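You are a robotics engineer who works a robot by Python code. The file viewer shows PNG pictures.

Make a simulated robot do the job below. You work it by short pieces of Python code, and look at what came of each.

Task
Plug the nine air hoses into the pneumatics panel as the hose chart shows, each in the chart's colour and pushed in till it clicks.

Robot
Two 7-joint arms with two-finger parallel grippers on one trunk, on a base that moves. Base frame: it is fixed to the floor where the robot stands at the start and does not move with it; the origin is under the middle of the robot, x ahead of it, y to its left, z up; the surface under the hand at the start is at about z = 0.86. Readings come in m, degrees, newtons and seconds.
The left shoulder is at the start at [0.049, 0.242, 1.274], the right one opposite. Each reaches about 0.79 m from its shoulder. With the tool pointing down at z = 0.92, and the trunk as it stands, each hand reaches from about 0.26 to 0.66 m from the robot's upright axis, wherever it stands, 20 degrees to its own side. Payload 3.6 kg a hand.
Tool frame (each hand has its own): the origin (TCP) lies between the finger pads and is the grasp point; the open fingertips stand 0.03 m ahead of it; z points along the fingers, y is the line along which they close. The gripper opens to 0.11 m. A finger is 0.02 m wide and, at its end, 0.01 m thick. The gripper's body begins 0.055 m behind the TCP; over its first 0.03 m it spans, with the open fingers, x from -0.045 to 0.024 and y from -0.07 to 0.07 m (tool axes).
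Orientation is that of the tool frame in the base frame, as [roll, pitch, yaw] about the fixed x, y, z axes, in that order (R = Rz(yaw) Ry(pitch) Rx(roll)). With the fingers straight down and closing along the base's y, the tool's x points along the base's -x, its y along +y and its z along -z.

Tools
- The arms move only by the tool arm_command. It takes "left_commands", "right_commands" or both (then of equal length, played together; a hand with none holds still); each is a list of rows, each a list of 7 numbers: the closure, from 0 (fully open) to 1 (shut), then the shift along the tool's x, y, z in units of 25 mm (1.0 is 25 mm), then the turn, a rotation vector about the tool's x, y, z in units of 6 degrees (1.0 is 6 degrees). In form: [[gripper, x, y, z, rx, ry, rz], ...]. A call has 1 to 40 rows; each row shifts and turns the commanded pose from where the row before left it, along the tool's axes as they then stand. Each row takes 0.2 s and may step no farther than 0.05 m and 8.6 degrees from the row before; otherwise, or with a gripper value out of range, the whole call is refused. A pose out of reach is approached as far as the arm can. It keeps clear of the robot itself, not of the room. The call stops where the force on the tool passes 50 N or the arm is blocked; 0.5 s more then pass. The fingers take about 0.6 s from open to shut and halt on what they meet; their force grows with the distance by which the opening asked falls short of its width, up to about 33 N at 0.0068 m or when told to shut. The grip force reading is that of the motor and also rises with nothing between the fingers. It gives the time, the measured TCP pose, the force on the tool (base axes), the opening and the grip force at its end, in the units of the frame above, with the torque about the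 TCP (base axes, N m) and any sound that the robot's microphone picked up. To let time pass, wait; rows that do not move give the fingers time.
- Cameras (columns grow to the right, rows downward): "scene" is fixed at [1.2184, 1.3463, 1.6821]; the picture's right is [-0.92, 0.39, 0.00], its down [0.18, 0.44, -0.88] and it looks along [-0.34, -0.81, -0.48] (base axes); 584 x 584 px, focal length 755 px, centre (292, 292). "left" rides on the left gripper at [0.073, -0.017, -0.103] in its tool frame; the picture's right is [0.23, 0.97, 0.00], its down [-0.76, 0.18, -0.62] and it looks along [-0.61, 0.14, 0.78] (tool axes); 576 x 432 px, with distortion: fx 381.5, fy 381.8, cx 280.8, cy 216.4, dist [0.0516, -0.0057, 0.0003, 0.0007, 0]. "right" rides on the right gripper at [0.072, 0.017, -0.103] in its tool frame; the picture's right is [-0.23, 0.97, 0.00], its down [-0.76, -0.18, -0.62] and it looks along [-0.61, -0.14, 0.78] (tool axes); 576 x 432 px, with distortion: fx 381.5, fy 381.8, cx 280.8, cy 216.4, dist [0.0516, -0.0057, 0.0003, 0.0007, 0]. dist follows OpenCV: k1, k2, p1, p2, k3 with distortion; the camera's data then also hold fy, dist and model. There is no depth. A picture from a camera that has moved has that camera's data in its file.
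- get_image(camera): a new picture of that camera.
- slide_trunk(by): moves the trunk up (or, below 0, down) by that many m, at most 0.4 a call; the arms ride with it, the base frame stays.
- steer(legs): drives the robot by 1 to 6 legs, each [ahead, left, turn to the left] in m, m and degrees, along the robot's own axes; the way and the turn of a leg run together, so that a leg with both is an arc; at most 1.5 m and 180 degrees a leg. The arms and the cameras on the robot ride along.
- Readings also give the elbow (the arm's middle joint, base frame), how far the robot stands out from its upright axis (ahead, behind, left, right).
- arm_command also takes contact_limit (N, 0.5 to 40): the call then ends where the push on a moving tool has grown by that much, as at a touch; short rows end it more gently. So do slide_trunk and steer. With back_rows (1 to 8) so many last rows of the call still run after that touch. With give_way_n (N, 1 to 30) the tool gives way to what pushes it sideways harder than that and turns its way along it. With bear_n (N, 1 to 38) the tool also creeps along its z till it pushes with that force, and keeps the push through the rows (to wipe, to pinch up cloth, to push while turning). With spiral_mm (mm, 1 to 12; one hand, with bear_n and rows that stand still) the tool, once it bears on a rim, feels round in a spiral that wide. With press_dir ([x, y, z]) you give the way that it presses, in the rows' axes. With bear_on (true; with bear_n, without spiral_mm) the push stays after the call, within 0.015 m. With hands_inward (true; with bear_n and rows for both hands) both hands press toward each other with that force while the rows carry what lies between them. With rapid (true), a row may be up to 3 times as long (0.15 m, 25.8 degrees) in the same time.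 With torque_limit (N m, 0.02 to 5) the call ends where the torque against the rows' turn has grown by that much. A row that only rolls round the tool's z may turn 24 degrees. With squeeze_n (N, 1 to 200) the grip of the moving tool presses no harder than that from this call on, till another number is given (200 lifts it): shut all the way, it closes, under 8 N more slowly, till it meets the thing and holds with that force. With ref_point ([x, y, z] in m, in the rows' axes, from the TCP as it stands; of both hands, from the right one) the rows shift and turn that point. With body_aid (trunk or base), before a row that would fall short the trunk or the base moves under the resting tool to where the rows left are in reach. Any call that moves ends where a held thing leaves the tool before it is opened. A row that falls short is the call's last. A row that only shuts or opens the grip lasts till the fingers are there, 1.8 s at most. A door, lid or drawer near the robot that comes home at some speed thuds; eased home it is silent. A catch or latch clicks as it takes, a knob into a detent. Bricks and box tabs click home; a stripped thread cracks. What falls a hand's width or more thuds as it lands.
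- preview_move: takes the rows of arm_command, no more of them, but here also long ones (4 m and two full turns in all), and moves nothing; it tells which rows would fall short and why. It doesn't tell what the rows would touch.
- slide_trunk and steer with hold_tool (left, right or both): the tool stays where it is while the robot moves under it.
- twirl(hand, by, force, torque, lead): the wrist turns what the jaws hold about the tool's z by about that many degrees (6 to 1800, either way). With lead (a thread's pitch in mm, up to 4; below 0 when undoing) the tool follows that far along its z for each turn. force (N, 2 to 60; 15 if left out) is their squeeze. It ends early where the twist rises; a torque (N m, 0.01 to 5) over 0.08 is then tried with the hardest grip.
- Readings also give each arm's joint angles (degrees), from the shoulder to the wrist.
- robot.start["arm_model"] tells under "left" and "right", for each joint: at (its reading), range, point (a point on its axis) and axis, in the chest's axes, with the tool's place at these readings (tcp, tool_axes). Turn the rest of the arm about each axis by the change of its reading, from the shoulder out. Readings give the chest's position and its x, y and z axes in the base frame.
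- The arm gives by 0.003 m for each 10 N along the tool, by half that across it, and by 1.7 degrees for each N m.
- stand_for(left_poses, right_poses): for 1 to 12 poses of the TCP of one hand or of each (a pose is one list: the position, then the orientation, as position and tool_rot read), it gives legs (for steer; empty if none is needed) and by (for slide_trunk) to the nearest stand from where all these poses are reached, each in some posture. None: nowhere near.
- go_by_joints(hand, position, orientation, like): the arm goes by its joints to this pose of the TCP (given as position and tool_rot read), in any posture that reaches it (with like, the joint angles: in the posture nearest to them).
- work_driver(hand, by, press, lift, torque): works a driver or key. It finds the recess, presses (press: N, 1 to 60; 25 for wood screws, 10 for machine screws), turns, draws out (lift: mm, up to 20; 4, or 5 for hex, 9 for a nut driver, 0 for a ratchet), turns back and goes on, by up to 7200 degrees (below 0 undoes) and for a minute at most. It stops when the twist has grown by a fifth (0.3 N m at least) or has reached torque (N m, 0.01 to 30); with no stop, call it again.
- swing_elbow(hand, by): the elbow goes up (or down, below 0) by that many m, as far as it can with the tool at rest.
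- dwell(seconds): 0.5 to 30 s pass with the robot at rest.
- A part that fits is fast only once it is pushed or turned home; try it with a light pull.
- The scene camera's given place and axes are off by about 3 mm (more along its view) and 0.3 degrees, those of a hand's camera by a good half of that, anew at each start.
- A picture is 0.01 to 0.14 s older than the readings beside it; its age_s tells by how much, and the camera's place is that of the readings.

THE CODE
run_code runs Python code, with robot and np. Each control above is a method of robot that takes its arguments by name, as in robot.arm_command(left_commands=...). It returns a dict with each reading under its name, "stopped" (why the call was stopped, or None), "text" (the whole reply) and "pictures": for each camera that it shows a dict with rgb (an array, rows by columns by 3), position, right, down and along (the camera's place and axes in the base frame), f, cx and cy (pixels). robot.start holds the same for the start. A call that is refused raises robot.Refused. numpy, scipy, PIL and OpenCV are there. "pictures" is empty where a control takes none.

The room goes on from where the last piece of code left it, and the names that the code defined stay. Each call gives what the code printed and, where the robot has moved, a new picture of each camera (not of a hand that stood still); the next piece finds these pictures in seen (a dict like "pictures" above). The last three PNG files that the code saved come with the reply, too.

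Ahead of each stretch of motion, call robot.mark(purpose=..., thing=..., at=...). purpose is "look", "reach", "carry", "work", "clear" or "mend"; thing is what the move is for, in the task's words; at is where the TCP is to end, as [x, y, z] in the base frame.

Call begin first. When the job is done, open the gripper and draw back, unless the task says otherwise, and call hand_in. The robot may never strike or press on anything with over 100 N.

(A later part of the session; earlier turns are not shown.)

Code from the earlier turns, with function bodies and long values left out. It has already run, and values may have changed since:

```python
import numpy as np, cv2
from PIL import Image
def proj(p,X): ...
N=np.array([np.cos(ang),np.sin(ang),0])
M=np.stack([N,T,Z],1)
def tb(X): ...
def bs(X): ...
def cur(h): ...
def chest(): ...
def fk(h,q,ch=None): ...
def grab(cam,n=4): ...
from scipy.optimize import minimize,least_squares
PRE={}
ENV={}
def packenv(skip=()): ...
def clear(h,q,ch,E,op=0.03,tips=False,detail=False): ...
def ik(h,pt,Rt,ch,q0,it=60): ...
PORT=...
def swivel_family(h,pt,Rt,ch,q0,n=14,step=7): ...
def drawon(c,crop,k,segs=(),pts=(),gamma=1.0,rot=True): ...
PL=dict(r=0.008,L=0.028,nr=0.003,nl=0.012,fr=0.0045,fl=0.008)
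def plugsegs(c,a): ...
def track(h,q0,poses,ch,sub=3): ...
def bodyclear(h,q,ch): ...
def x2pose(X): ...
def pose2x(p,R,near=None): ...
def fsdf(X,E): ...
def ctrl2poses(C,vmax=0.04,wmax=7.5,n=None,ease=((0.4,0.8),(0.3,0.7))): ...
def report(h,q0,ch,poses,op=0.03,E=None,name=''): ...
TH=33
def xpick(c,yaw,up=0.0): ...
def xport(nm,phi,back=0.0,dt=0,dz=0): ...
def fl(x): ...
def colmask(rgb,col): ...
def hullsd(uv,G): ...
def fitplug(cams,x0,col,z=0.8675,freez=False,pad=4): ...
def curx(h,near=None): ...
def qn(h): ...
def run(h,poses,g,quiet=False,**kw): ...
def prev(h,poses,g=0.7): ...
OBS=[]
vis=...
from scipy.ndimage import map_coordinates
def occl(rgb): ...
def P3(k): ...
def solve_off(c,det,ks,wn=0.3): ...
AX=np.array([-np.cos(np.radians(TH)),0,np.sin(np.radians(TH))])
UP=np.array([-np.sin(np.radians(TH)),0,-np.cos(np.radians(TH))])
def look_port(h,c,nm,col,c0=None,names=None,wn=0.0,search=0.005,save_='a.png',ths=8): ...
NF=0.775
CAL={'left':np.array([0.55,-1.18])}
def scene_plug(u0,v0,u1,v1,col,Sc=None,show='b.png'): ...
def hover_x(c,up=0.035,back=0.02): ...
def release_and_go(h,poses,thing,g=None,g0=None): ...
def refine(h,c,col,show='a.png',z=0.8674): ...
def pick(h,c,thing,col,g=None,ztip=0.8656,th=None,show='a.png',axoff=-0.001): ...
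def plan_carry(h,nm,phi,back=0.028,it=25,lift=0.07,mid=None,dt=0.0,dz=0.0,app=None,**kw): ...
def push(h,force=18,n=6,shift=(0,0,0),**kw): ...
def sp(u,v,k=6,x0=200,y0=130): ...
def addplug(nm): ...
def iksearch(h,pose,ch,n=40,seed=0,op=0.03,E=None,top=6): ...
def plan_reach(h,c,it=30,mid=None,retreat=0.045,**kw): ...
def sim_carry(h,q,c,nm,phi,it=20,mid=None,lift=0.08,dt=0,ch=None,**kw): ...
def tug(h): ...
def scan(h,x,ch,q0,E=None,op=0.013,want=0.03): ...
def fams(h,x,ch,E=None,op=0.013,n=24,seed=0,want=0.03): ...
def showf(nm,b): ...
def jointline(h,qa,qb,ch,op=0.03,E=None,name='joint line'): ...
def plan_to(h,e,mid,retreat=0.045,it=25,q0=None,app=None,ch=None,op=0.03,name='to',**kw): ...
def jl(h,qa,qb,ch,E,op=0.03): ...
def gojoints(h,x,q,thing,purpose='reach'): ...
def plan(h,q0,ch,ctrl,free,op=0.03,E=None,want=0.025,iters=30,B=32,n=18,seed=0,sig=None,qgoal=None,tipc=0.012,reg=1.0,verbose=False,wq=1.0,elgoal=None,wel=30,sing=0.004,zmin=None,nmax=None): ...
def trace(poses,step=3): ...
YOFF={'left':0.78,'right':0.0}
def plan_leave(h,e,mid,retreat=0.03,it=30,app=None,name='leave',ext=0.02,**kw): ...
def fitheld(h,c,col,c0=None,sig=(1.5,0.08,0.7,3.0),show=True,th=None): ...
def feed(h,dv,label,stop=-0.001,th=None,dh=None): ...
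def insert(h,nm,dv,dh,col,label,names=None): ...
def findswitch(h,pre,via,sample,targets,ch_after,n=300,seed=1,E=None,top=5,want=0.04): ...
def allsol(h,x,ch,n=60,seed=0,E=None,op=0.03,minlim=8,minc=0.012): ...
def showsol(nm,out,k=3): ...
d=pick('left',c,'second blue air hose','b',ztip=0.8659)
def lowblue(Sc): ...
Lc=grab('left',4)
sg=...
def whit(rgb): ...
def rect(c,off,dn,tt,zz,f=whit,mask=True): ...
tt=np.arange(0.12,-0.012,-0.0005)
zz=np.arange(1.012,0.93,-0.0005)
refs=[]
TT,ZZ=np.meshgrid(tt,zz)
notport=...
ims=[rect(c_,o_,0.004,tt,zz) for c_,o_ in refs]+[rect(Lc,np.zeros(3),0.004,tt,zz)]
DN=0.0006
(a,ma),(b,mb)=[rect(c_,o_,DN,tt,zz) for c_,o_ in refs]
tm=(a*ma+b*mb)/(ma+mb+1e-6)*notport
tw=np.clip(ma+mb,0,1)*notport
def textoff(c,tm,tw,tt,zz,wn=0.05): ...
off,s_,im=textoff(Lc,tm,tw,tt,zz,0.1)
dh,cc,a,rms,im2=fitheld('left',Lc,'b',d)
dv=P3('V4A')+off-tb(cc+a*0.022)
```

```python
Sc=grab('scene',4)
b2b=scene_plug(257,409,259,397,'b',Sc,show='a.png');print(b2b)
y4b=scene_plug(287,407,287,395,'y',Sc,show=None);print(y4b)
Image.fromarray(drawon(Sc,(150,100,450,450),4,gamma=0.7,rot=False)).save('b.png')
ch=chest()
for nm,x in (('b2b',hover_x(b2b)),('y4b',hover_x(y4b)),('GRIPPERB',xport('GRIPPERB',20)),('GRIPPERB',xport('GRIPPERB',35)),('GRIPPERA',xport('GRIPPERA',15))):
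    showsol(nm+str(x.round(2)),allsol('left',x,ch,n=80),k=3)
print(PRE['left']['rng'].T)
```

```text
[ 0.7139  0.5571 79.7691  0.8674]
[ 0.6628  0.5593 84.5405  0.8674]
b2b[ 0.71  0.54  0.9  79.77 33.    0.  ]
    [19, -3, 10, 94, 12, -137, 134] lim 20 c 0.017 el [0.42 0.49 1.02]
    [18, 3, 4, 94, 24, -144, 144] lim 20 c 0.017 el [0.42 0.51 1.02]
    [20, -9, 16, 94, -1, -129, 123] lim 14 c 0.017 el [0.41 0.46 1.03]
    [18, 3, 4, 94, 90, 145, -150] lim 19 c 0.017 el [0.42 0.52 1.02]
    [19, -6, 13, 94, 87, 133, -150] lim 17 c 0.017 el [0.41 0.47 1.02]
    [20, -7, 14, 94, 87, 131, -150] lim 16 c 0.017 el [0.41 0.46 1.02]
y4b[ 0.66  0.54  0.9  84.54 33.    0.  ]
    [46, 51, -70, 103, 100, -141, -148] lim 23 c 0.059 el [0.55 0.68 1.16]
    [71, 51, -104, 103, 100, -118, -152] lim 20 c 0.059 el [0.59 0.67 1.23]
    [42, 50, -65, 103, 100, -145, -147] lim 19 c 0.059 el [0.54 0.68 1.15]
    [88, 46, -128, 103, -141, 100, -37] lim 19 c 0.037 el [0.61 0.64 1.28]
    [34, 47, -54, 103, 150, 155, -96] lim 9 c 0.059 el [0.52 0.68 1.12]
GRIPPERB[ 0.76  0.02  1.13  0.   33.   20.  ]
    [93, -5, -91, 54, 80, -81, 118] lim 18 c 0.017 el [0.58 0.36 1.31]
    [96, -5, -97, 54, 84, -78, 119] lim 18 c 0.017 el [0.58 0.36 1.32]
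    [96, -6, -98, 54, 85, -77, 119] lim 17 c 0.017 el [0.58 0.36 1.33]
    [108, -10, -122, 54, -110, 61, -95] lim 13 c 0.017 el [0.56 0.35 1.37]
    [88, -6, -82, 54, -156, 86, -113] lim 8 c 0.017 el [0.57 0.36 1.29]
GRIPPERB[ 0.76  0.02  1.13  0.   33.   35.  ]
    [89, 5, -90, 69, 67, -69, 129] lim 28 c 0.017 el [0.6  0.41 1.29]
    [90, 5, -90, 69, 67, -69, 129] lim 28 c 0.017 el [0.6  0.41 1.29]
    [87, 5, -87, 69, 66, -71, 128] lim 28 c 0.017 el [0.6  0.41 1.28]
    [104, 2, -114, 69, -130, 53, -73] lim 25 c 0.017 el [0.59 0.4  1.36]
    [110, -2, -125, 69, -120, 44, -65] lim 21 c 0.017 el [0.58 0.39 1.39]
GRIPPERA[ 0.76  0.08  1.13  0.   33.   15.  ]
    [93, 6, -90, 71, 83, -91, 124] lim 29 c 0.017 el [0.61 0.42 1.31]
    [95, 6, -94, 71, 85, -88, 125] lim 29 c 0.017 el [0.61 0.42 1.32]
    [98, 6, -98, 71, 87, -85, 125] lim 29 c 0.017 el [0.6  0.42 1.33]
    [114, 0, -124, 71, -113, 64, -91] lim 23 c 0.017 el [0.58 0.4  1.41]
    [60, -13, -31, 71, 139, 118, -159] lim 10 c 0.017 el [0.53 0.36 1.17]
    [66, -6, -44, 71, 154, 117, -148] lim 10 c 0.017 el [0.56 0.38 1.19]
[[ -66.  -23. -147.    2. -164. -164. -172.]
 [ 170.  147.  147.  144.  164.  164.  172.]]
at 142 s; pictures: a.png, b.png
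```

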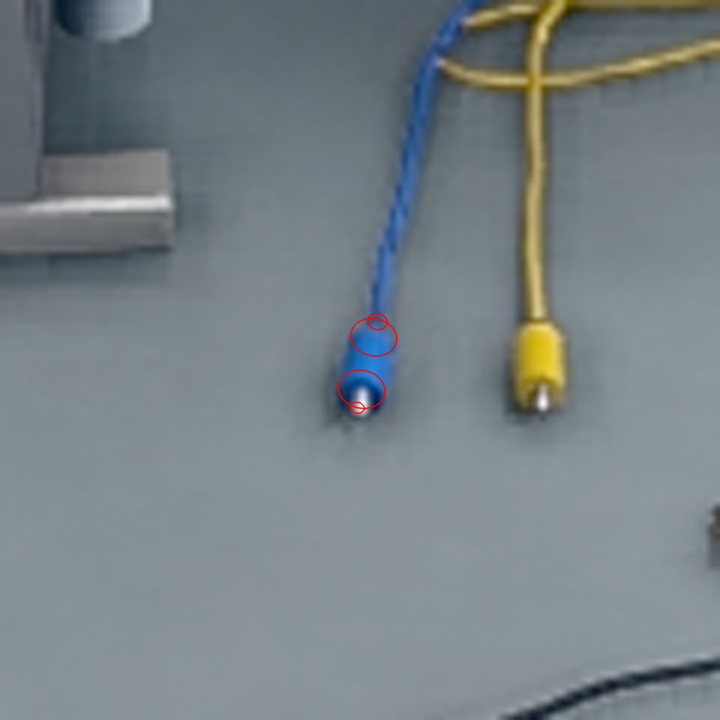

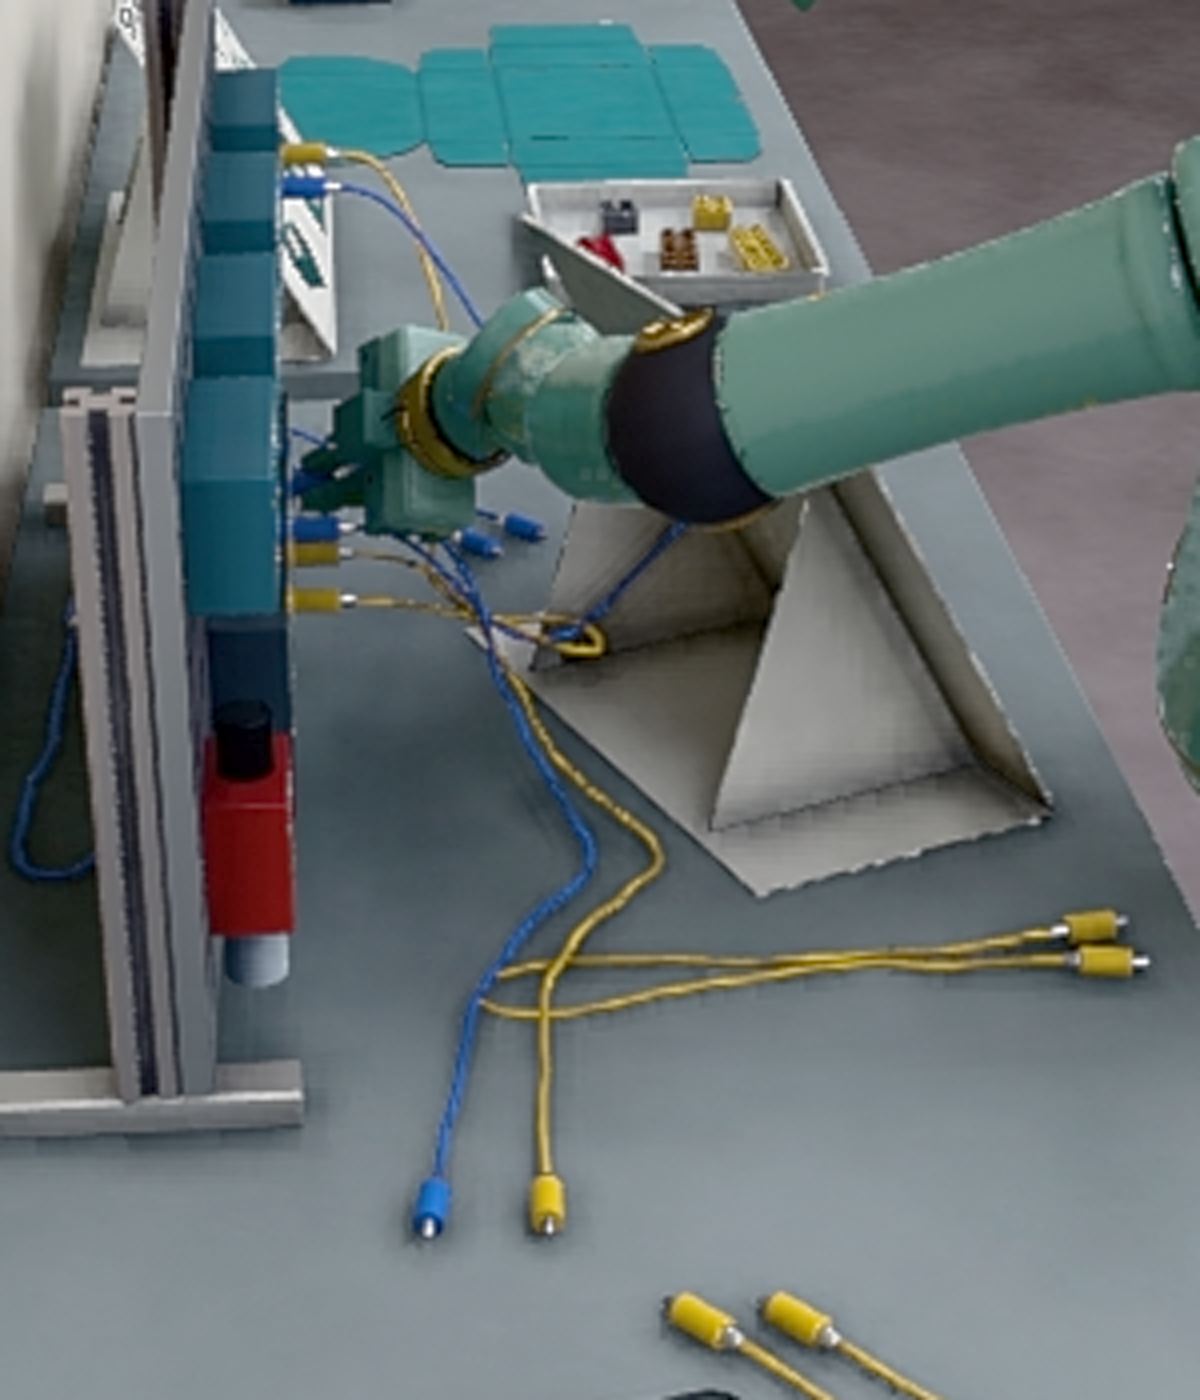

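```python
E=packenv(skip=('table',))
for yaw in (80,73):
  for nm,x in (('hover',hover_x([b2b[0],b2b[1],yaw])),('grasp',xpick(b2b,yaw))):
    for q0 in ([88,46,-128,103,-141,100,-37],[95,40,-135,100,-135,95,-35],[46,51,-70,103,100,-141,-148],[71,51,-104,103,100,-118,-152],[19,-3,10,94,12,-137,134],[20,15,-15,94,50,-150,160]):
        q,e=ik('left',*x2pose(x),ch,np.array(q0,float))
        print(yaw,nm,q.round(0),round(e,4),clear('left',q,ch,E,0.03,detail=True),tb(fk('left',q,ch)[2][3]).round(2))
for k in ('air','footL','postL','cyls','plate'): print(k,ENV[k][0]-ENV[k][2],ENV[k][0]+ENV[k][2])
```

```text
80 hover [  89.   44. -128.   94. -139.   97.  -46.] 0.0 (0.0014, 'cyls', 'arm5') [0.62 0.63 1.28]
80 hover [  93.   41. -135.   94. -133.   91.  -42.] 0.0 (-0.0007, 'cyls', 'arm5') [0.62 0.61 1.29]
80 hover [  46.   47.  -65.   94.   92. -137. -163.] 0.0 (0.0162, 'air', 'rail') [0.55 0.67 1.15]
80 hover [  71.   49. -101.   94.   96. -115. -165.] 0.0 (0.0162, 'air', 'rail') [0.59 0.66 1.22]
80 hover [  19.   -3.   10.   94.   12. -137.  134.] 0.0 (0.0162, 'air', 'rail') [0.42 0.49 1.02]
80 hover [  18.   14.   -7.   94.   49. -157.  166.] 0.0 (0.0162, 'air', 'rail') [0.44 0.56 1.03]
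80 grasp [  83.   44. -128.   89. -140.   92.  -45.] 0.0 (0.0027, 'cyls', 'arm5') [0.61 0.63 1.26]
80 grasp [  88.   41. -135.   89. -134.   86.  -42.] 0.0 (0.0016, 'cyls', 'arm5') [0.62 0.61 1.27]
80 grasp [  45.   48.  -69.   89.   83. -125. -170.] 0.0267 (0.0255, 'air', 'body') [0.55 0.67 1.15]
80 grasp [  66.   49. -100.   89.   89. -108. -170.] 0.0083 (0.026, 'air', 'body') [0.59 0.66 1.2 ]
80 grasp [  17.    2.    8.   89.   13. -130.  134.] 0.0 (0.0258, 'air', 'rail') [0.42 0.51 1.02]
80 grasp [  17.   21.  -12.   89.   48. -143.  163.] 0.0 (0.0258, 'air', 'rail') [0.45 0.6  1.04]
73 hover [  90.   45. -130.   98. -143.   95.  -48.] 0.0 (0.0178, 'cyls', 'arm5') [0.62 0.63 1.28]
73 hover [  94.   41. -137.   98. -137.   89.  -43.] 0.0 (0.0158, 'cyls', 'arm5') [0.62 0.62 1.3 ]
73 hover [  44.   49.  -64.   98.   87. -135. -169.] 0.0 (0.0276, 'air', 'rail') [0.55 0.68 1.15]
73 hover [  70.   51. -101.   98.   91. -114. -169.] 0.0 (0.0276, 'air', 'rail') [0.59 0.67 1.22]
73 hover [  15.   -0.    7.   98.   14. -135.  129.] 0.0 (0.0276, 'air', 'rail') [0.4  0.5  1.01]
73 hover [  16.   18.  -10.   98.   50. -153.  161.] 0.0 (0.0276, 'air', 'rail') [0.44 0.58 1.03]
73 grasp [  84.   45. -129.   93. -144.   90.  -47.] 0.0 (0.0155, 'cyls', 'arm5') [0.61 0.63 1.26]
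73 grasp [  89.   42. -137.   93. -138.   84.  -43.] 0.0 (0.0142, 'cyls', 'arm5') [0.62 0.62 1.27]
73 grasp [  56.   51.  -88.   93.   82. -113. -170.] 0.0841 (0.0298, 'air', 'rail') [0.57 0.67 1.18]
73 grasp [  70.   50. -108.   93.   86. -103. -170.] 0.0662 (0.0296, 'air', 'rail') [0.59 0.66 1.22]
73 grasp [  14.    5.    5.   93.   15. -128.  129.] 0.0 (0.0293, 'air', 'rail') [0.41 0.53 1.01]
73 grasp [  16.   25.  -16.   93.   49. -139.  159.] 0.0 (0.0293, 'air', 'rail') [0.45 0.62 1.04]
air [0.772 0.38  0.92 ] [0.812 0.448 1.055]
footL [0.772 0.454 0.86 ] [0.943 0.484 0.878]
postL [0.827 0.454 0.878] [0.857 0.484 1.217]
cyls [ 0.772 -0.215  1.118] [0.812 0.457 1.18 ]
plate [ 0.812 -0.256  0.879] [0.827 0.484 1.217]
at 142 s; pictures: none, as the robot has not moved
```

```python
E=packenv();rng=PRE['left']['rng']
def jline(h,qa,qb,ch,E,op=0.03,name=''):
    Q=qa+(qb-qa)*np.linspace(0,1,21)[:,None]
    cl=[clear(h,q,ch,E,op,detail=True) for q in Q];P_=np.array([tb(fk(h,q,ch)[0]+fk(h,q,ch)[1][:,2]*0.03) for q in Q])
    i=int(np.argmin([c[0] for c in cl]));tc=fsdf(P_@M.T,E)
    print(name,'clear',cl[i],'@',i,'tipclear',tc.min().round(3),'@',tc.argmin(),'body',round(min(bodyclear(h,q,ch) for q in Q),3),'dq',np.abs(qb-qa).max().round(0));print(P_[::2].round(2).tolist())
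    return cl,P_
# out of V4A to a free pose, then by joints to the hover
p,R=cur('left');pre=[(p-R[:,2]*0.03*f,R) for f in(0.35,1.0)]
hb=hover_x([b2b[0],b2b[1],79]);tg=[q for q in swivel_family('left',*x2pose(hb+[0,0,0.03,0,0,0]),ch,np.array([19,-3,10,94,12,-137,134.]),n=6,step=6) if np.minimum(q-rng[:,0],rng[:,1]-q).min()>14]
for q in tg: print(q.round(0),clear('left',q,ch,E,detail=True),round(bodyclear('left',q,ch),3))
samp=lambda rs:np.array([rs.uniform(0.6,0.72),rs.uniform(0.1,0.45),rs.uniform(1.02,1.2),rs.uniform(-20,40),rs.uniform(15,45),rs.uniform(10,55)])
via=lambda x0,xm:[x0+[-0.008,0.02,0.012,0,0,0],np.array([0.72,0.5*(x0[1]+xm[1])+0.02,0.5*(x0[2]+xm[2])+0.01,*(0.7*x0[3:]+0.3*xm[3:])])]
out=findswitch('left',pre,via,samp,tg,ch,n=400,want=0.035)
```

```text
[  21.   -8.   14.   99.    5. -137.  125.] (0.0179, 'air', 'rail') 0.032
[  21.   -6.   13.   99.    8. -140.  128.] (0.0179, 'air', 'rail') 0.037
[  20.   -4.   11.   99.   12. -142.  132.] (0.0179, 'air', 'rail') 0.043
[  20.   -3.   10.   99.   16. -145.  135.] (0.0179, 'air', 'rail') 0.049
[  20.   -1.    8.   99.   20. -147.  138.] (0.0179, 'air', 'rail') 0.055
[  20.    0.    7.   99.   24. -150.  142.] (0.0179, 'air', 'rail') 0.061
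58.6 [ 0.69  0.31  1.2  -6.66 28.99 50.3 ] [ 94.  72. -90. 132.  74. -47. 117.] [  20.   -3.   10.   99.   16. -145.  135.] clear 0.016 -0.023 dev 0.148 10
58.7 [ 0.71  0.24  1.06 -9.59 18.58 46.57] [  95.   52. -113.  111.   72.  -25.  101.] [  20.   -4.   11.   99.   12. -142.  132.] clear 0.021 -0.029 dev 0.153 7
58.8 [  0.71   0.25   1.12 -16.04  26.72  31.03] [  98.   52. -102.  117.   81.  -55.  105.] [  21.   -6.   13.   99.    8. -140.  128.] clear 0.019 -0.028 dev 0.145 8
59.8 [  0.71   0.25   1.12 -16.04  26.72  31.03] [  98.   52. -102.  117.   81.  -55.  105.] [  21.   -8.   14.   99.    5. -137.  125.] clear 0.019 -0.026 dev 0.156 8
60.3 [ 0.69  0.31  1.2  -6.66 28.99 50.3 ] [ 94.  72. -90. 132.  74. -47. 117.] [  20.   -1.    8.   99.   20. -147.  138.] clear 0.016 -0.025 dev 0.144 10
at 142 s; pictures: none, as the robot has not moved
```

```python
hb=hover_x([b2b[0],b2b[1],74]);cands=[]
for xm in (hb,hb+[-0.02,0,0.04,-8,0,0],hb+[-0.04,-0.01,0.07,-20,0,0]):
    for q in swivel_family('left',*x2pose(xm),ch,np.array([89,44,-128,94,-139,97,-46.]),n=4,step=6):
        if np.minimum(q-rng[:,0],rng[:,1]-q).min()>12: cands.append(q);print(xm.round(2),q.round(0),clear('left',q,ch,E,detail=True))
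samp=lambda rs:np.array([rs.uniform(0.58,0.72),rs.uniform(0.15,0.6),rs.uniform(0.98,1.25),rs.uniform(-50,30),rs.uniform(10,50),rs.uniform(0,55)])
out=findswitch('left',pre,via,samp,cands,ch,n=400,want=0.035,top=8)
```

```text
[ 0.71  0.54  0.9  74.   33.    0.  ] [  83.   48. -119.   98. -150.  103.  -53.] (0.0187, 'cyls', 'arm5')
[ 0.71  0.54  0.9  74.   33.    0.  ] [  85.   47. -123.   98. -147.  100.  -51.] (0.0176, 'cyls', 'arm5')
[ 0.71  0.54  0.9  74.   33.    0.  ] [  88.   46. -126.   98. -145.   98.  -49.] (0.0165, 'cyls', 'arm5')
[ 0.71  0.54  0.9  74.   33.    0.  ] [  90.   44. -130.   98. -142.   95.  -47.] (0.0155, 'cyls', 'arm5')
[ 0.71  0.54  0.9  74.   33.    0.  ] [  92.   43. -133.   98. -139.   93.  -45.] (0.0145, 'cyls', 'arm5')
[ 0.69  0.54  0.94 66.   33.    0.  ] [  93.   51. -127.  111. -152.  104.  -54.] (0.053, 'air', 'rail')
[ 0.69  0.54  0.94 66.   33.    0.  ] [  96.   50. -130.  111. -149.  102.  -51.] (0.0526, 'cyls', 'arm5')
[ 0.69  0.54  0.94 66.   33.    0.  ] [  98.   48. -134.  111. -147.   99.  -49.] (0.0516, 'cyls', 'arm5')
27.2 [  0.69   0.26   1.05 -43.27  44.57  24.63] [  93.   55. -115.  120.   43.  -33.   98.] [  98.   48. -134.  111. -147.   99.  -49.] clear 0.021 0.035 dev 0.14 9
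27.4 [  0.69   0.26   1.05 -43.27  44.57  24.63] [  93.   55. -115.  120.   43.  -33.   98.] [  96.   50. -130.  111. -149.  102.  -51.] clear 0.021 0.035 dev 0.14 9
27.6 [  0.69   0.26   1.05 -43.27  44.57  24.63] [  93.   55. -115.  120.   43.  -33.   98.] [  93.   51. -127.  111. -152.  104.  -54.] clear 0.021 0.035 dev 0.14 9
29.0 [  0.69   0.36   1.01 -25.    30.18  37.06] [ 102.   69. -131.  120.   59.  -17.   85.] [  98.   48. -134.  111. -147.   99.  -49.] clear 0.022 0.038 dev 0.143 10
29.2 [  0.69   0.36   1.01 -25.    30.18  37.06] [ 102.   69. -131.  120.   59.  -17.   85.] [  96.   50. -130.  111. -149.  102.  -51.] clear 0.022 0.038 dev 0.143 10
29.4 [  0.69   0.36   1.01 -25.    30.18  37.06] [ 102.   69. -131.  120.   59.  -17.   85.] [  93.   51. -127.  111. -152.  104.  -54.] clear 0.022 0.039 dev 0.144 10
29.6 [  0.66   0.27   1.06 -20.27  19.78  32.15] [  99.   54. -112.  120.   82.  -44.   95.] [  98.   48. -134.  111. -147.   99.  -49.] clear 0.021 0.035 dev 0.126 8
29.9 [  0.66   0.31   1.   -31.69  36.56  27.35] [  85.   61. -114.  124.   37.  -38.  108.] [  96.   50. -130.  111. -149.  102.  -51.] clear 0.022 0.031 dev 0.127 9
at 142 s; pictures: none, as the robot has not moved
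```

```python
xm=np.array([0.68,0.30,1.05,-30,33,30.])
poses,q=plan_leave('left',xm,[[0.715,0.16,1.05,-12,33,44]],it=25,want=0.025)
xt=hb+[-0.02,0,0.04,-8,0,0];qt=ik('left',*x2pose(xt),ch,np.array([96,50,-130,111,-149,102,-51.]))[0]
cl,P_=jline('left',q,qt,ch,E)
qs,_=track('left',qn('left'),poses,ch);cs=[clear('left',q_,ch,E,0.028,detail=True) for q_ in qs];print(cs)
if min(c[0] for c in cl)>0.03 and min(c[0] for c in cs[1:])>0.007 and prev('left',poses):
    o=release_and_go('left',poses,'blue air hose, free plug')
    cl,P_=jline('left',qn('left'),qt,chest(),E)
    if not o['stopped'] and min(c[0] for c in cl)>0.028:
        o=gojoints('left',xt,qt,'blue air hose, free plug')
        b2b=refine('left',b2b,'b')
```

```text
leave: n=11 err=0.0000 clear=(0.0073, 'plV3A', 'finger')@1 body=0.174 lim=21(j4) step=8 q6min=36 q=[  98.   61. -117.  123.   61.  -36.   94.] el=[0.58 0.71 1.32]
 clear (0.0407, 'cyls', 'arm5') @ 16 tipclear 0.066 @ 17 body 0.149 dq 210.0
[[0.68, 0.3, 1.05], [0.68, 0.27, 1.08], [0.66, 0.24, 1.09], [0.62, 0.23, 1.1], [0.57, 0.25, 1.08], [0.54, 0.28, 1.04], [0.53, 0.33, 1.0], [0.54, 0.39, 0.96], [0.58, 0.45, 0.93], [0.63, 0.5, 0.93], [0.69, 0.54, 0.94]]
[(0.0088, 'plV3A', 'finger'), (0.008, 'plV3A', 'finger'), (0.0221, 'chart', 'camera'), (0.0284, 'chart', 'camera'), (0.0396, 'cyls', 'motor'), (0.0375, 'cyls', 'motor'), (0.0406, 'cyls', 'motor'), (0.047, 'cyls', 'motor'), (0.0557, 'cyls', 'motor'), (0.063, 'cyls', 'motor'), (0.0664, 'cyls', 'motor')]
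left x [  0.6788   0.2989   1.0502 -30.0922  33.3635  30.1342] F [0.4 0.3 0.5] op 0.0296 grip 0.0 q [96.5, 61.0, -115.6, 123.2, 60.6, -36.2, 94.4]
t 146.0 stopped: None stand [  0.182   0.334 -23.8  ] chest z 1.3172
 clear (0.0426, 'cyls', 'arm5') @ 16 tipclear 0.069 @ 17 body 0.149 dq 210.0
[[0.68, 0.3, 1.05], [0.68, 0.27, 1.08], [0.66, 0.24, 1.1], [0.62, 0.23, 1.1], [0.57, 0.24, 1.08], [0.54, 0.28, 1.04], [0.53, 0.33, 1.0], [0.54, 0.38, 0.96], [0.58, 0.45, 0.93], [0.63, 0.5, 0.93], [0.69, 0.54, 0.95]]
left x [ 0.6872  0.5377  0.942  65.8    33.     -0.    ] F [-0.3 -0.4  0.6] op 0.0296 grip 0.1 q [96.6, 49.1, -131.4, 111.0, -148.3, 101.1, -51.2]
t 150.7 stopped: None stand [  0.182   0.334 -23.8  ] chest z 1.3141
plug [ 0.712   0.5624 82.0731  0.8674] was [ 0.7139  0.5571 79.7691  0.8674]
at 151 s; pictures: scene, left, a.png
```

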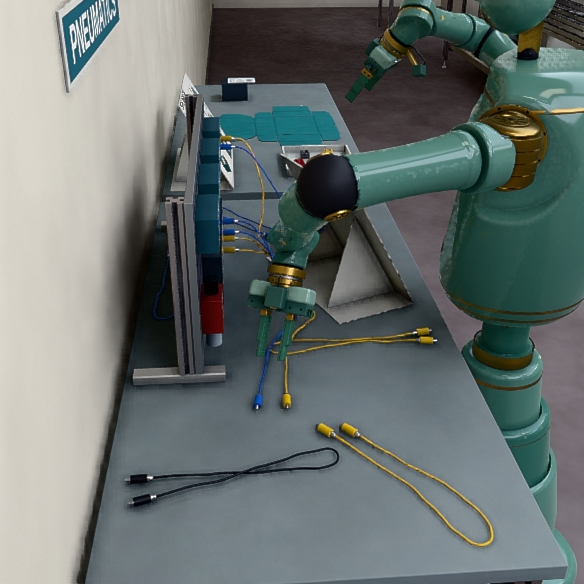

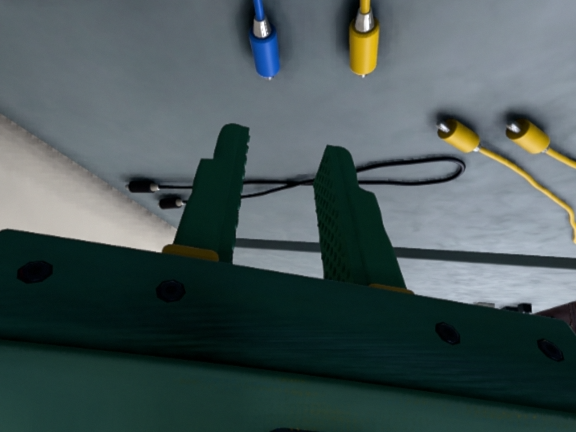

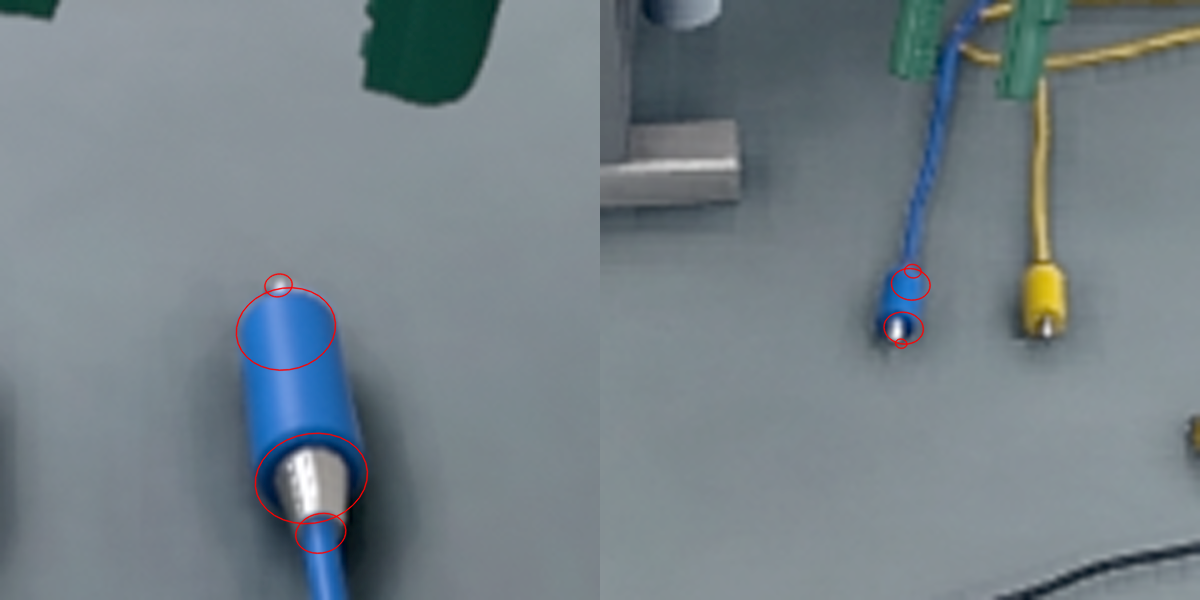

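```python
Lc=grab('left',3);y4b=fitplug([Lc],y4b[:3],'y',z=0.8674);print(y4b)
c=b2b.copy();c[2]=76.5
e=np.array([c[0],c[1],0.8656,c[2],TH,0]);ps=ctrl2poses(np.array([curx('left',near=70),e+[0,0,0.022,0,0,0],e]),vmax=0.018)
q=report('left',qn('left'),chest(),ps,E=packenv(skip=('table',)))
if clear('left',q,chest(),packenv(skip=('table',))).min()>0.011:
    d=pick('left',c,'blue air hose, free plug','b',axoff=0.0)
    poses=plan_carry('left','GRIPPERB',30,back=0.027,dt=0.03,dz=-0.004,near=70,lift=0.06,it=40,mid=[[0.66,0.5,1.05,35,30,10],[0.68,0.25,1.15,5,33,25]])
```

```text
[ 0.6616  0.5649 88.5176  0.8674]
: n=7 err=0.0000 clear=(0.0104, 'cyls', 'arm5')@5 body=0.244 lim=16(j5) step=4 q6min=92 q=[  83.   46. -127.   91. -144.   92.  -47.] el=[0.61 0.64 1.25]
left x [ 0.7136  0.5621  0.8666 76.5092 33.1002 -0.1675] F [0.5 0.6 2.1] op 0.0124 grip 33.0 q [83.0, 45.5, -126.8, 91.2, -143.2, 92.0, -47.5]
t 152.9 stopped: None stand [  0.182   0.334 -23.8  ] chest z 1.3141
held [-1.32  0.79 -0.75 -2.14] 0.7087598771949166
GRIPPERB: n=20 err=0.0000 clear=(0.0082, 'cyls', 'arm5')@0 body=0.141 lim=14(j4) step=8 q6min=69 q=[  99.    7. -104.   80. -143.   69.  -80.] el=[0.61 0.42 1.34]
[[ 0.712  0.561  0.867 76.513 33.112 -0.256]
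 [ 0.714  0.562  0.927 76.509 33.1   -0.168]
 [ 0.63   0.47   1.04  40.52  23.172  0.539]
 [ 0.689  0.24   1.143 13.582 29.921 18.707]
 [ 0.723  0.083  1.135  0.    33.    30.   ]
 [ 0.735  0.048  1.127  0.    33.    30.   ]]
at 153 s; pictures: scene, left, a.png
```

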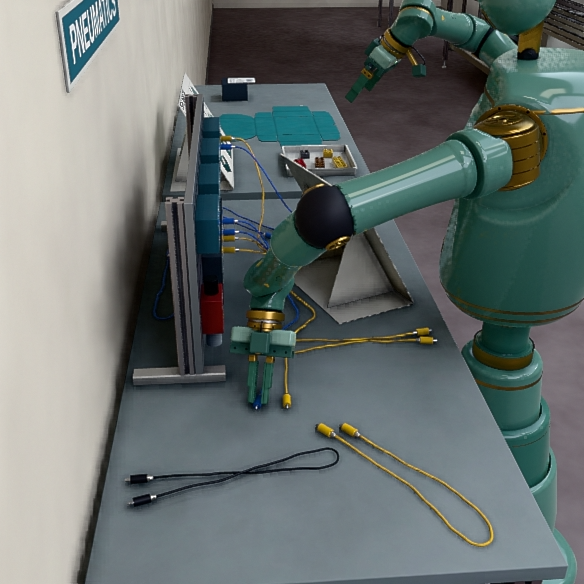

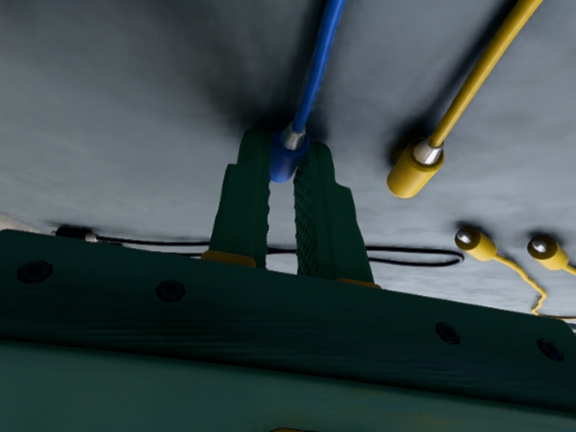

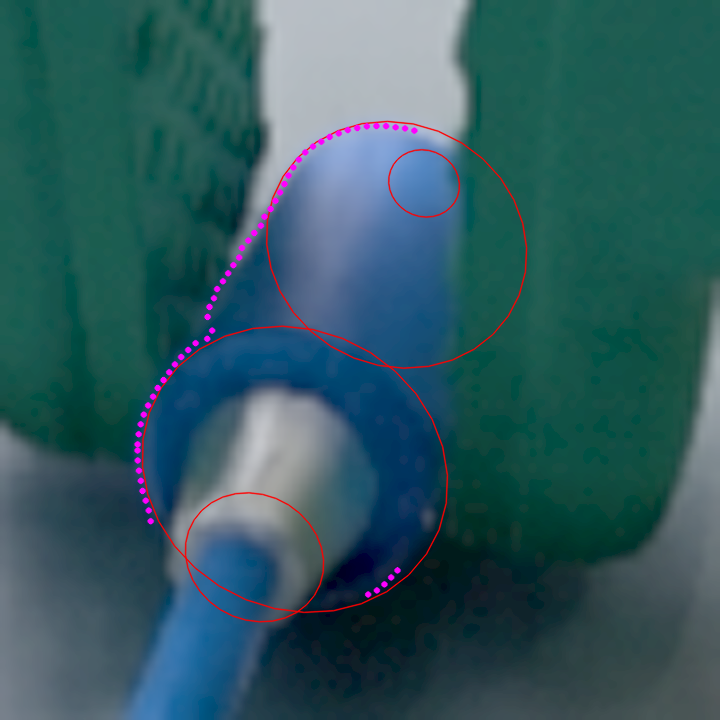

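```python
def carry(h,nm,ctrl,free,label,col,d,minc=0.008,it=30,look=True,**kw):
    C=plan(h,qn(h),chest(),ctrl,free,iters=it,op=0.013,**kw)
    poses=ctrl2poses(C,vmax=0.035,wmax=7);report(h,qn(h),chest(),poses,op=0.013,name=nm);print(C.round(3))
    qs,er=track(h,qn(h),poses,chest());cl=[clear(h,q,chest(),packenv(),0.013,detail=True) for q in qs];print([(c[0],c[1]) for c in cl if c[0]<0.025])
    rg=PRE[h]['rng'];carry.poses=poses
    if min(c[0] for c in cl)<minc or er.max()>0.003 or np.minimum(qs-rg[:,0],rg[:,1]-qs).min()<6 or not prev(h,poses,1): print('NOT RUN');return None
    robot.mark(purpose='carry',thing=label,at=fl(poses[-1][0]))
    o=run(h,poses,1)
    if o['stopped'] or not look: return None
    try: return look_port(h,grab(h,3),nm,col,d)
    except Exception as ex: print('look failed',ex)
x=curx('left',near=70);e=xport('GRIPPERB',30,0.027,0.03,-0.004)
r_=carry('left','GRIPPERB',[x+[-0.015,0,0.05,-3,0,0],[0.63,0.47,1.04,40,25,3],[0.689,0.24,1.143,12,30,19],e+[-0.012,0.04,0.008,0,0,0],e],[1,2],'blue air hose to GRIPPER B','b',d)
```

```text
GRIPPERB: n=20 err=0.0000 clear=(0.0126, 'cyls', 'arm5')@0 body=0.153 lim=17(j5) step=7 q6min=69 q=[ 100.    7. -104.   80. -143.   69.  -80.] el=[0.61 0.42 1.34]
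[[ 0.712  0.561  0.867 76.513 33.112 -0.256]
 [ 0.699  0.562  0.917 73.509 33.1   -0.168]
 [ 0.642  0.452  1.024 42.05  22.449 -3.063]
 [ 0.698  0.235  1.128 12.296 28.68  21.309]
 [ 0.723  0.088  1.135  0.    33.    30.   ]
 [ 0.735  0.048  1.127  0.    33.    30.   ]]
[(0.0126, 'cyls')]
left x [ 0.7361  0.0471  1.1261  0.0981 33.2683 29.8835] F [-0.1  0.8 -0.3] op 0.0126 grip 32.8 q [99.2, 7.1, -103.5, 79.2, -143.1, 69.7, -79.7]
t 157.5 stopped: None stand [  0.182   0.334 -23.8  ] chest z 1.3139
{'GRIPPERB': (21.1, 0.97, [0.1, 0.9]), 'PUSHERA': (9.2, 0.61, [1.6, 10.9]), 'V2A': (7.4, 1.0, [-0.9, 2.8]), 'V2B': (6.0, 0.96, [-0.9, 3.3])}
off [-0.3721 -0.2312  5.3115] res 9.54 held [-1.34  0.8  -0.7  -1.78] 0.69 axis [ 0.9997 -0.0089 -0.0209] nose->port mm [ 17.49 -31.32   9.19]
at 158 s; pictures: scene, left, a.png
```

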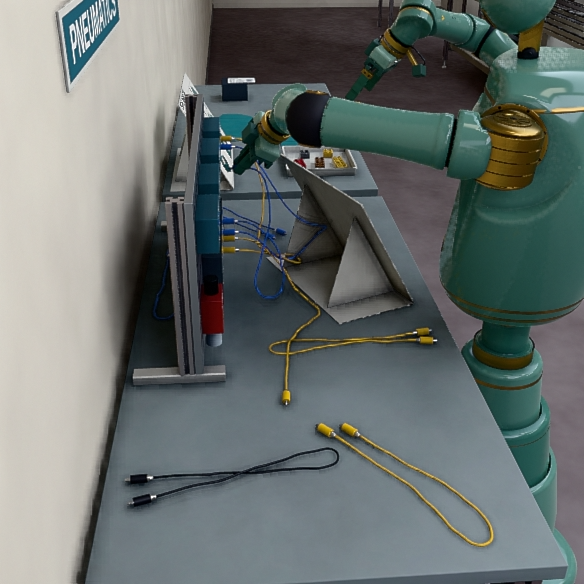

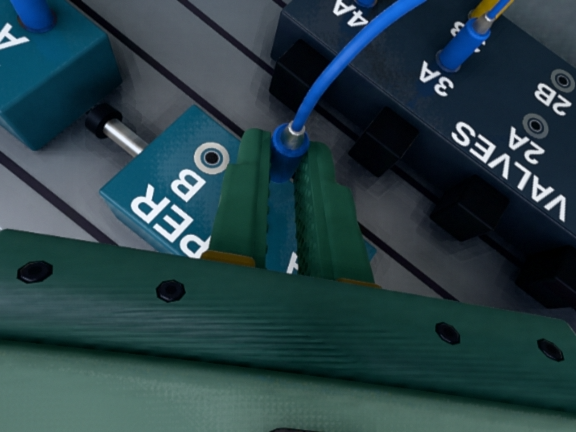

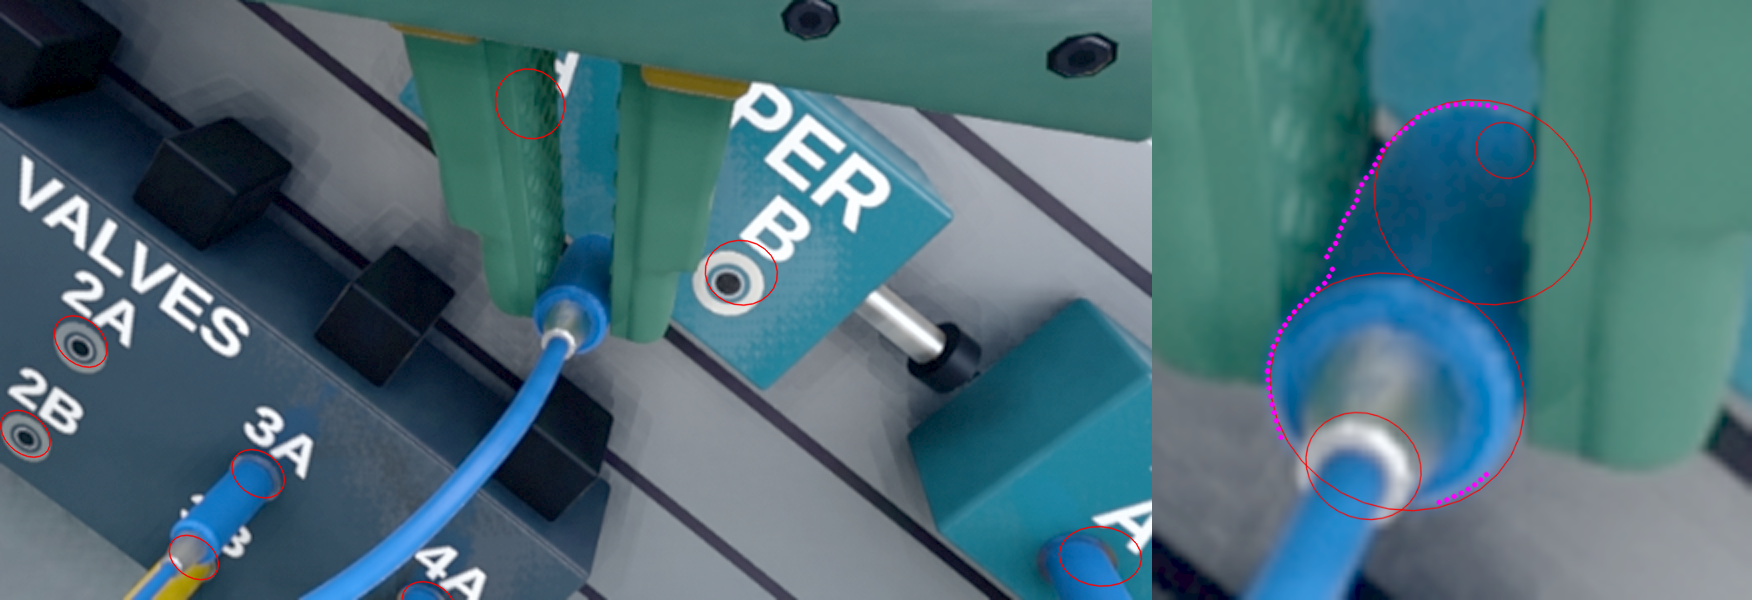

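```python
_lp=look_port
def freeports(c): return [k for k in vis(c) if 'pl'+k not in ENV]
def look_port(h,c,nm,col,c0=None,names=None,**kw): return _lp(h,c,nm,col,c0,names=names or freeports(c),**kw)
dv,dh,off=look_port('left',grab('left',3),'GRIPPERB','b',d)
print(np.abs(off).max())
if np.abs(off).max()<0.0035:
    ok=insert('left','GRIPPERB',dv,dh,'b','blue air hose into GRIPPER B',names=['V2A','V2B','GRIPPERA']);print(ok)
```

```text
{'GRIPPERB': (21.4, 0.98, [0.0, 0.9]), 'V2A': (6.9, 0.95, [-1.0, 2.8]), 'V2B': (6.2, 0.97, [-1.0, 3.4])}
off [ 1.8739 -0.3194  0.3963] res 0.46 held [-1.31  0.8  -0.71 -1.72] 0.7 axis [ 0.9998 -0.0083 -0.02  ] nose->port mm [ 19.7  -31.41   4.26]
0.0018739365685159944
left x [ 0.7549  0.0158  1.1322  0.0623 32.9391 29.9763] F [-2.1 -0.6 -2.7] op 0.0126 grip 32.9 q [97.8, 0.7, -101.9, 65.4, -137.8, 66.5, -87.0]
t 159.9 stopped: None stand [  0.182   0.334 -23.8  ] chest z 1.315
left x [ 0.7612  0.0166  1.1338  0.2683 32.4064 29.8456] F [-8.7  0.5 -2.4] op 0.0126 grip 32.8 q [97.4, 0.4, -101.4, 63.2, -136.4, 65.6, -89.1]
t 161.4 stopped: None stand [  0.182   0.334 -23.8  ] chest z 1.3155
  >> heard: snap
left x [ 0.7614  0.0167  1.1337  0.1348 33.2999 29.9671] F [ 1.4 -2.5 -0.9] op 0.0126 grip 32.8 q [97.6, 0.7, -101.9, 64.5, -137.8, 65.8, -87.4]
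t 162.3 stopped: None stand [  0.182   0.334 -23.8  ] chest z 1.3154
{'GRIPPERA': (26.2, 1.0)} off [ 0.  -0.1  0.5] nose->port mm [-7.71  0.49 -0.36] axis [ 1.   -0.01 -0.02]
True
at 162 s; pictures: scene, left, a.png
```

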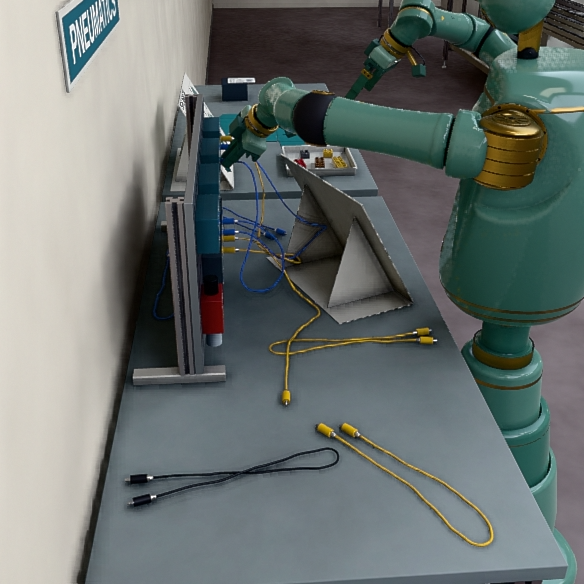

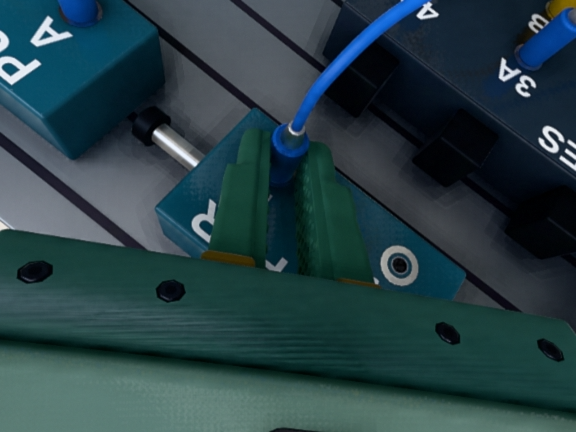

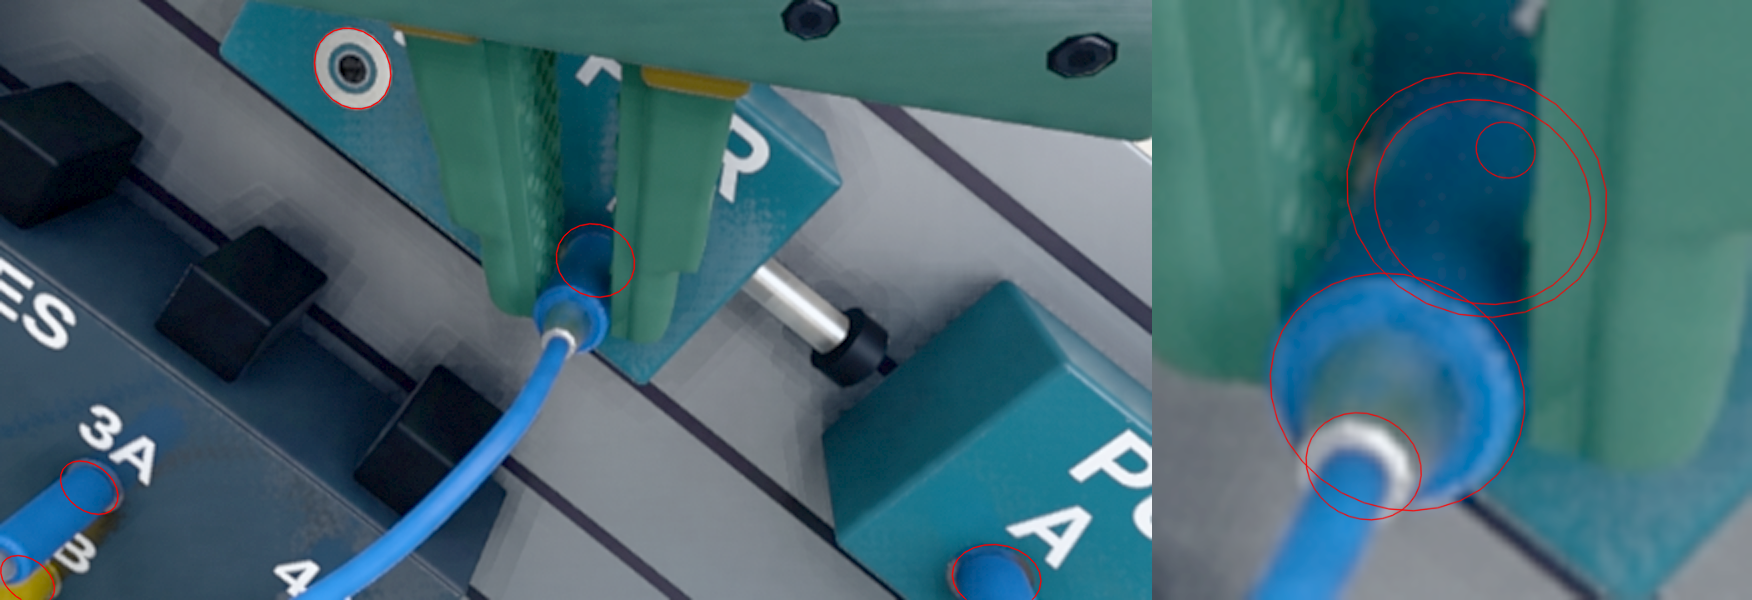

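```python
def leave(h,e,mid,thing,minc=0.008,g=None,run_=True,**kw):
    poses,q=plan_leave(h,e,mid,**kw);print(plan.C.round(3))
    qs,er=track(h,qn(h),poses,chest());E_=packenv();cl=[clear(h,q_,chest(),E_,0.028,detail=True) for q_ in qs];print([(i,c[0],c[1]) for i,c in enumerate(cl) if c[0]<0.025])
    rg=PRE[h]['rng'];leave.poses=poses
    if not run_ or min(c[0] for c in cl[2:])<minc or er.max()>0.003 or np.minimum(qs-rg[:,0],rg[:,1]-qs).min()<6 or not prev(h,poses): print('NOT RUN');return False
    o=release_and_go(h,poses,thing,g=g);return not o['stopped']
e=hover_x([y4b[0],y4b[1],87],up=0.04,back=0.015)
if leave('left',e,[[0.67,0.25,1.15,15,30,20],[0.64,0.48,1.04,55,25,0]],'yellow air hose, free plug',app=np.array([0,0,0.04,-5,0,0]),it=35):
    y4b=refine('left',y4b,'y')
```

```text
leave: n=19 err=0.0000 clear=(0.0237, 'cyls', 'finger')@0 body=0.147 lim=19(j3) step=9 q6min=67 q=[  88.   48. -127.  103. -141.  102.  -38.] el=[0.61 0.65 1.28]
[[ 0.745  0.029  1.155  0.135 33.3   29.967]
 [ 0.734  0.037  1.17   0.135 33.3   29.967]
 [ 0.681  0.242  1.135 21.12  29.356 19.654]
 [ 0.65   0.464  1.025 60.961 25.579 -0.576]
 [ 0.661  0.55   0.947 82.    33.     0.   ]
 [ 0.661  0.55   0.907 87.    33.     0.   ]]
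[(0, 0.0237, 'cyls')]
left x [ 0.6617  0.5505  0.9052 87.2    32.9    -0.    ] F [-0.3 -0.5  0.8] op 0.0295 grip 0.1 q [89.0, 47.8, -127.7, 103.1, -140.3, 101.1, -37.2]
t 167.5 stopped: None stand [  0.182   0.334 -23.8  ] chest z 1.3125
plug [ 0.66    0.552  87.6522  0.8674] was [ 0.6616  0.5649 88.5176  0.8674]
at 168 s; pictures: scene, left, a.png
```

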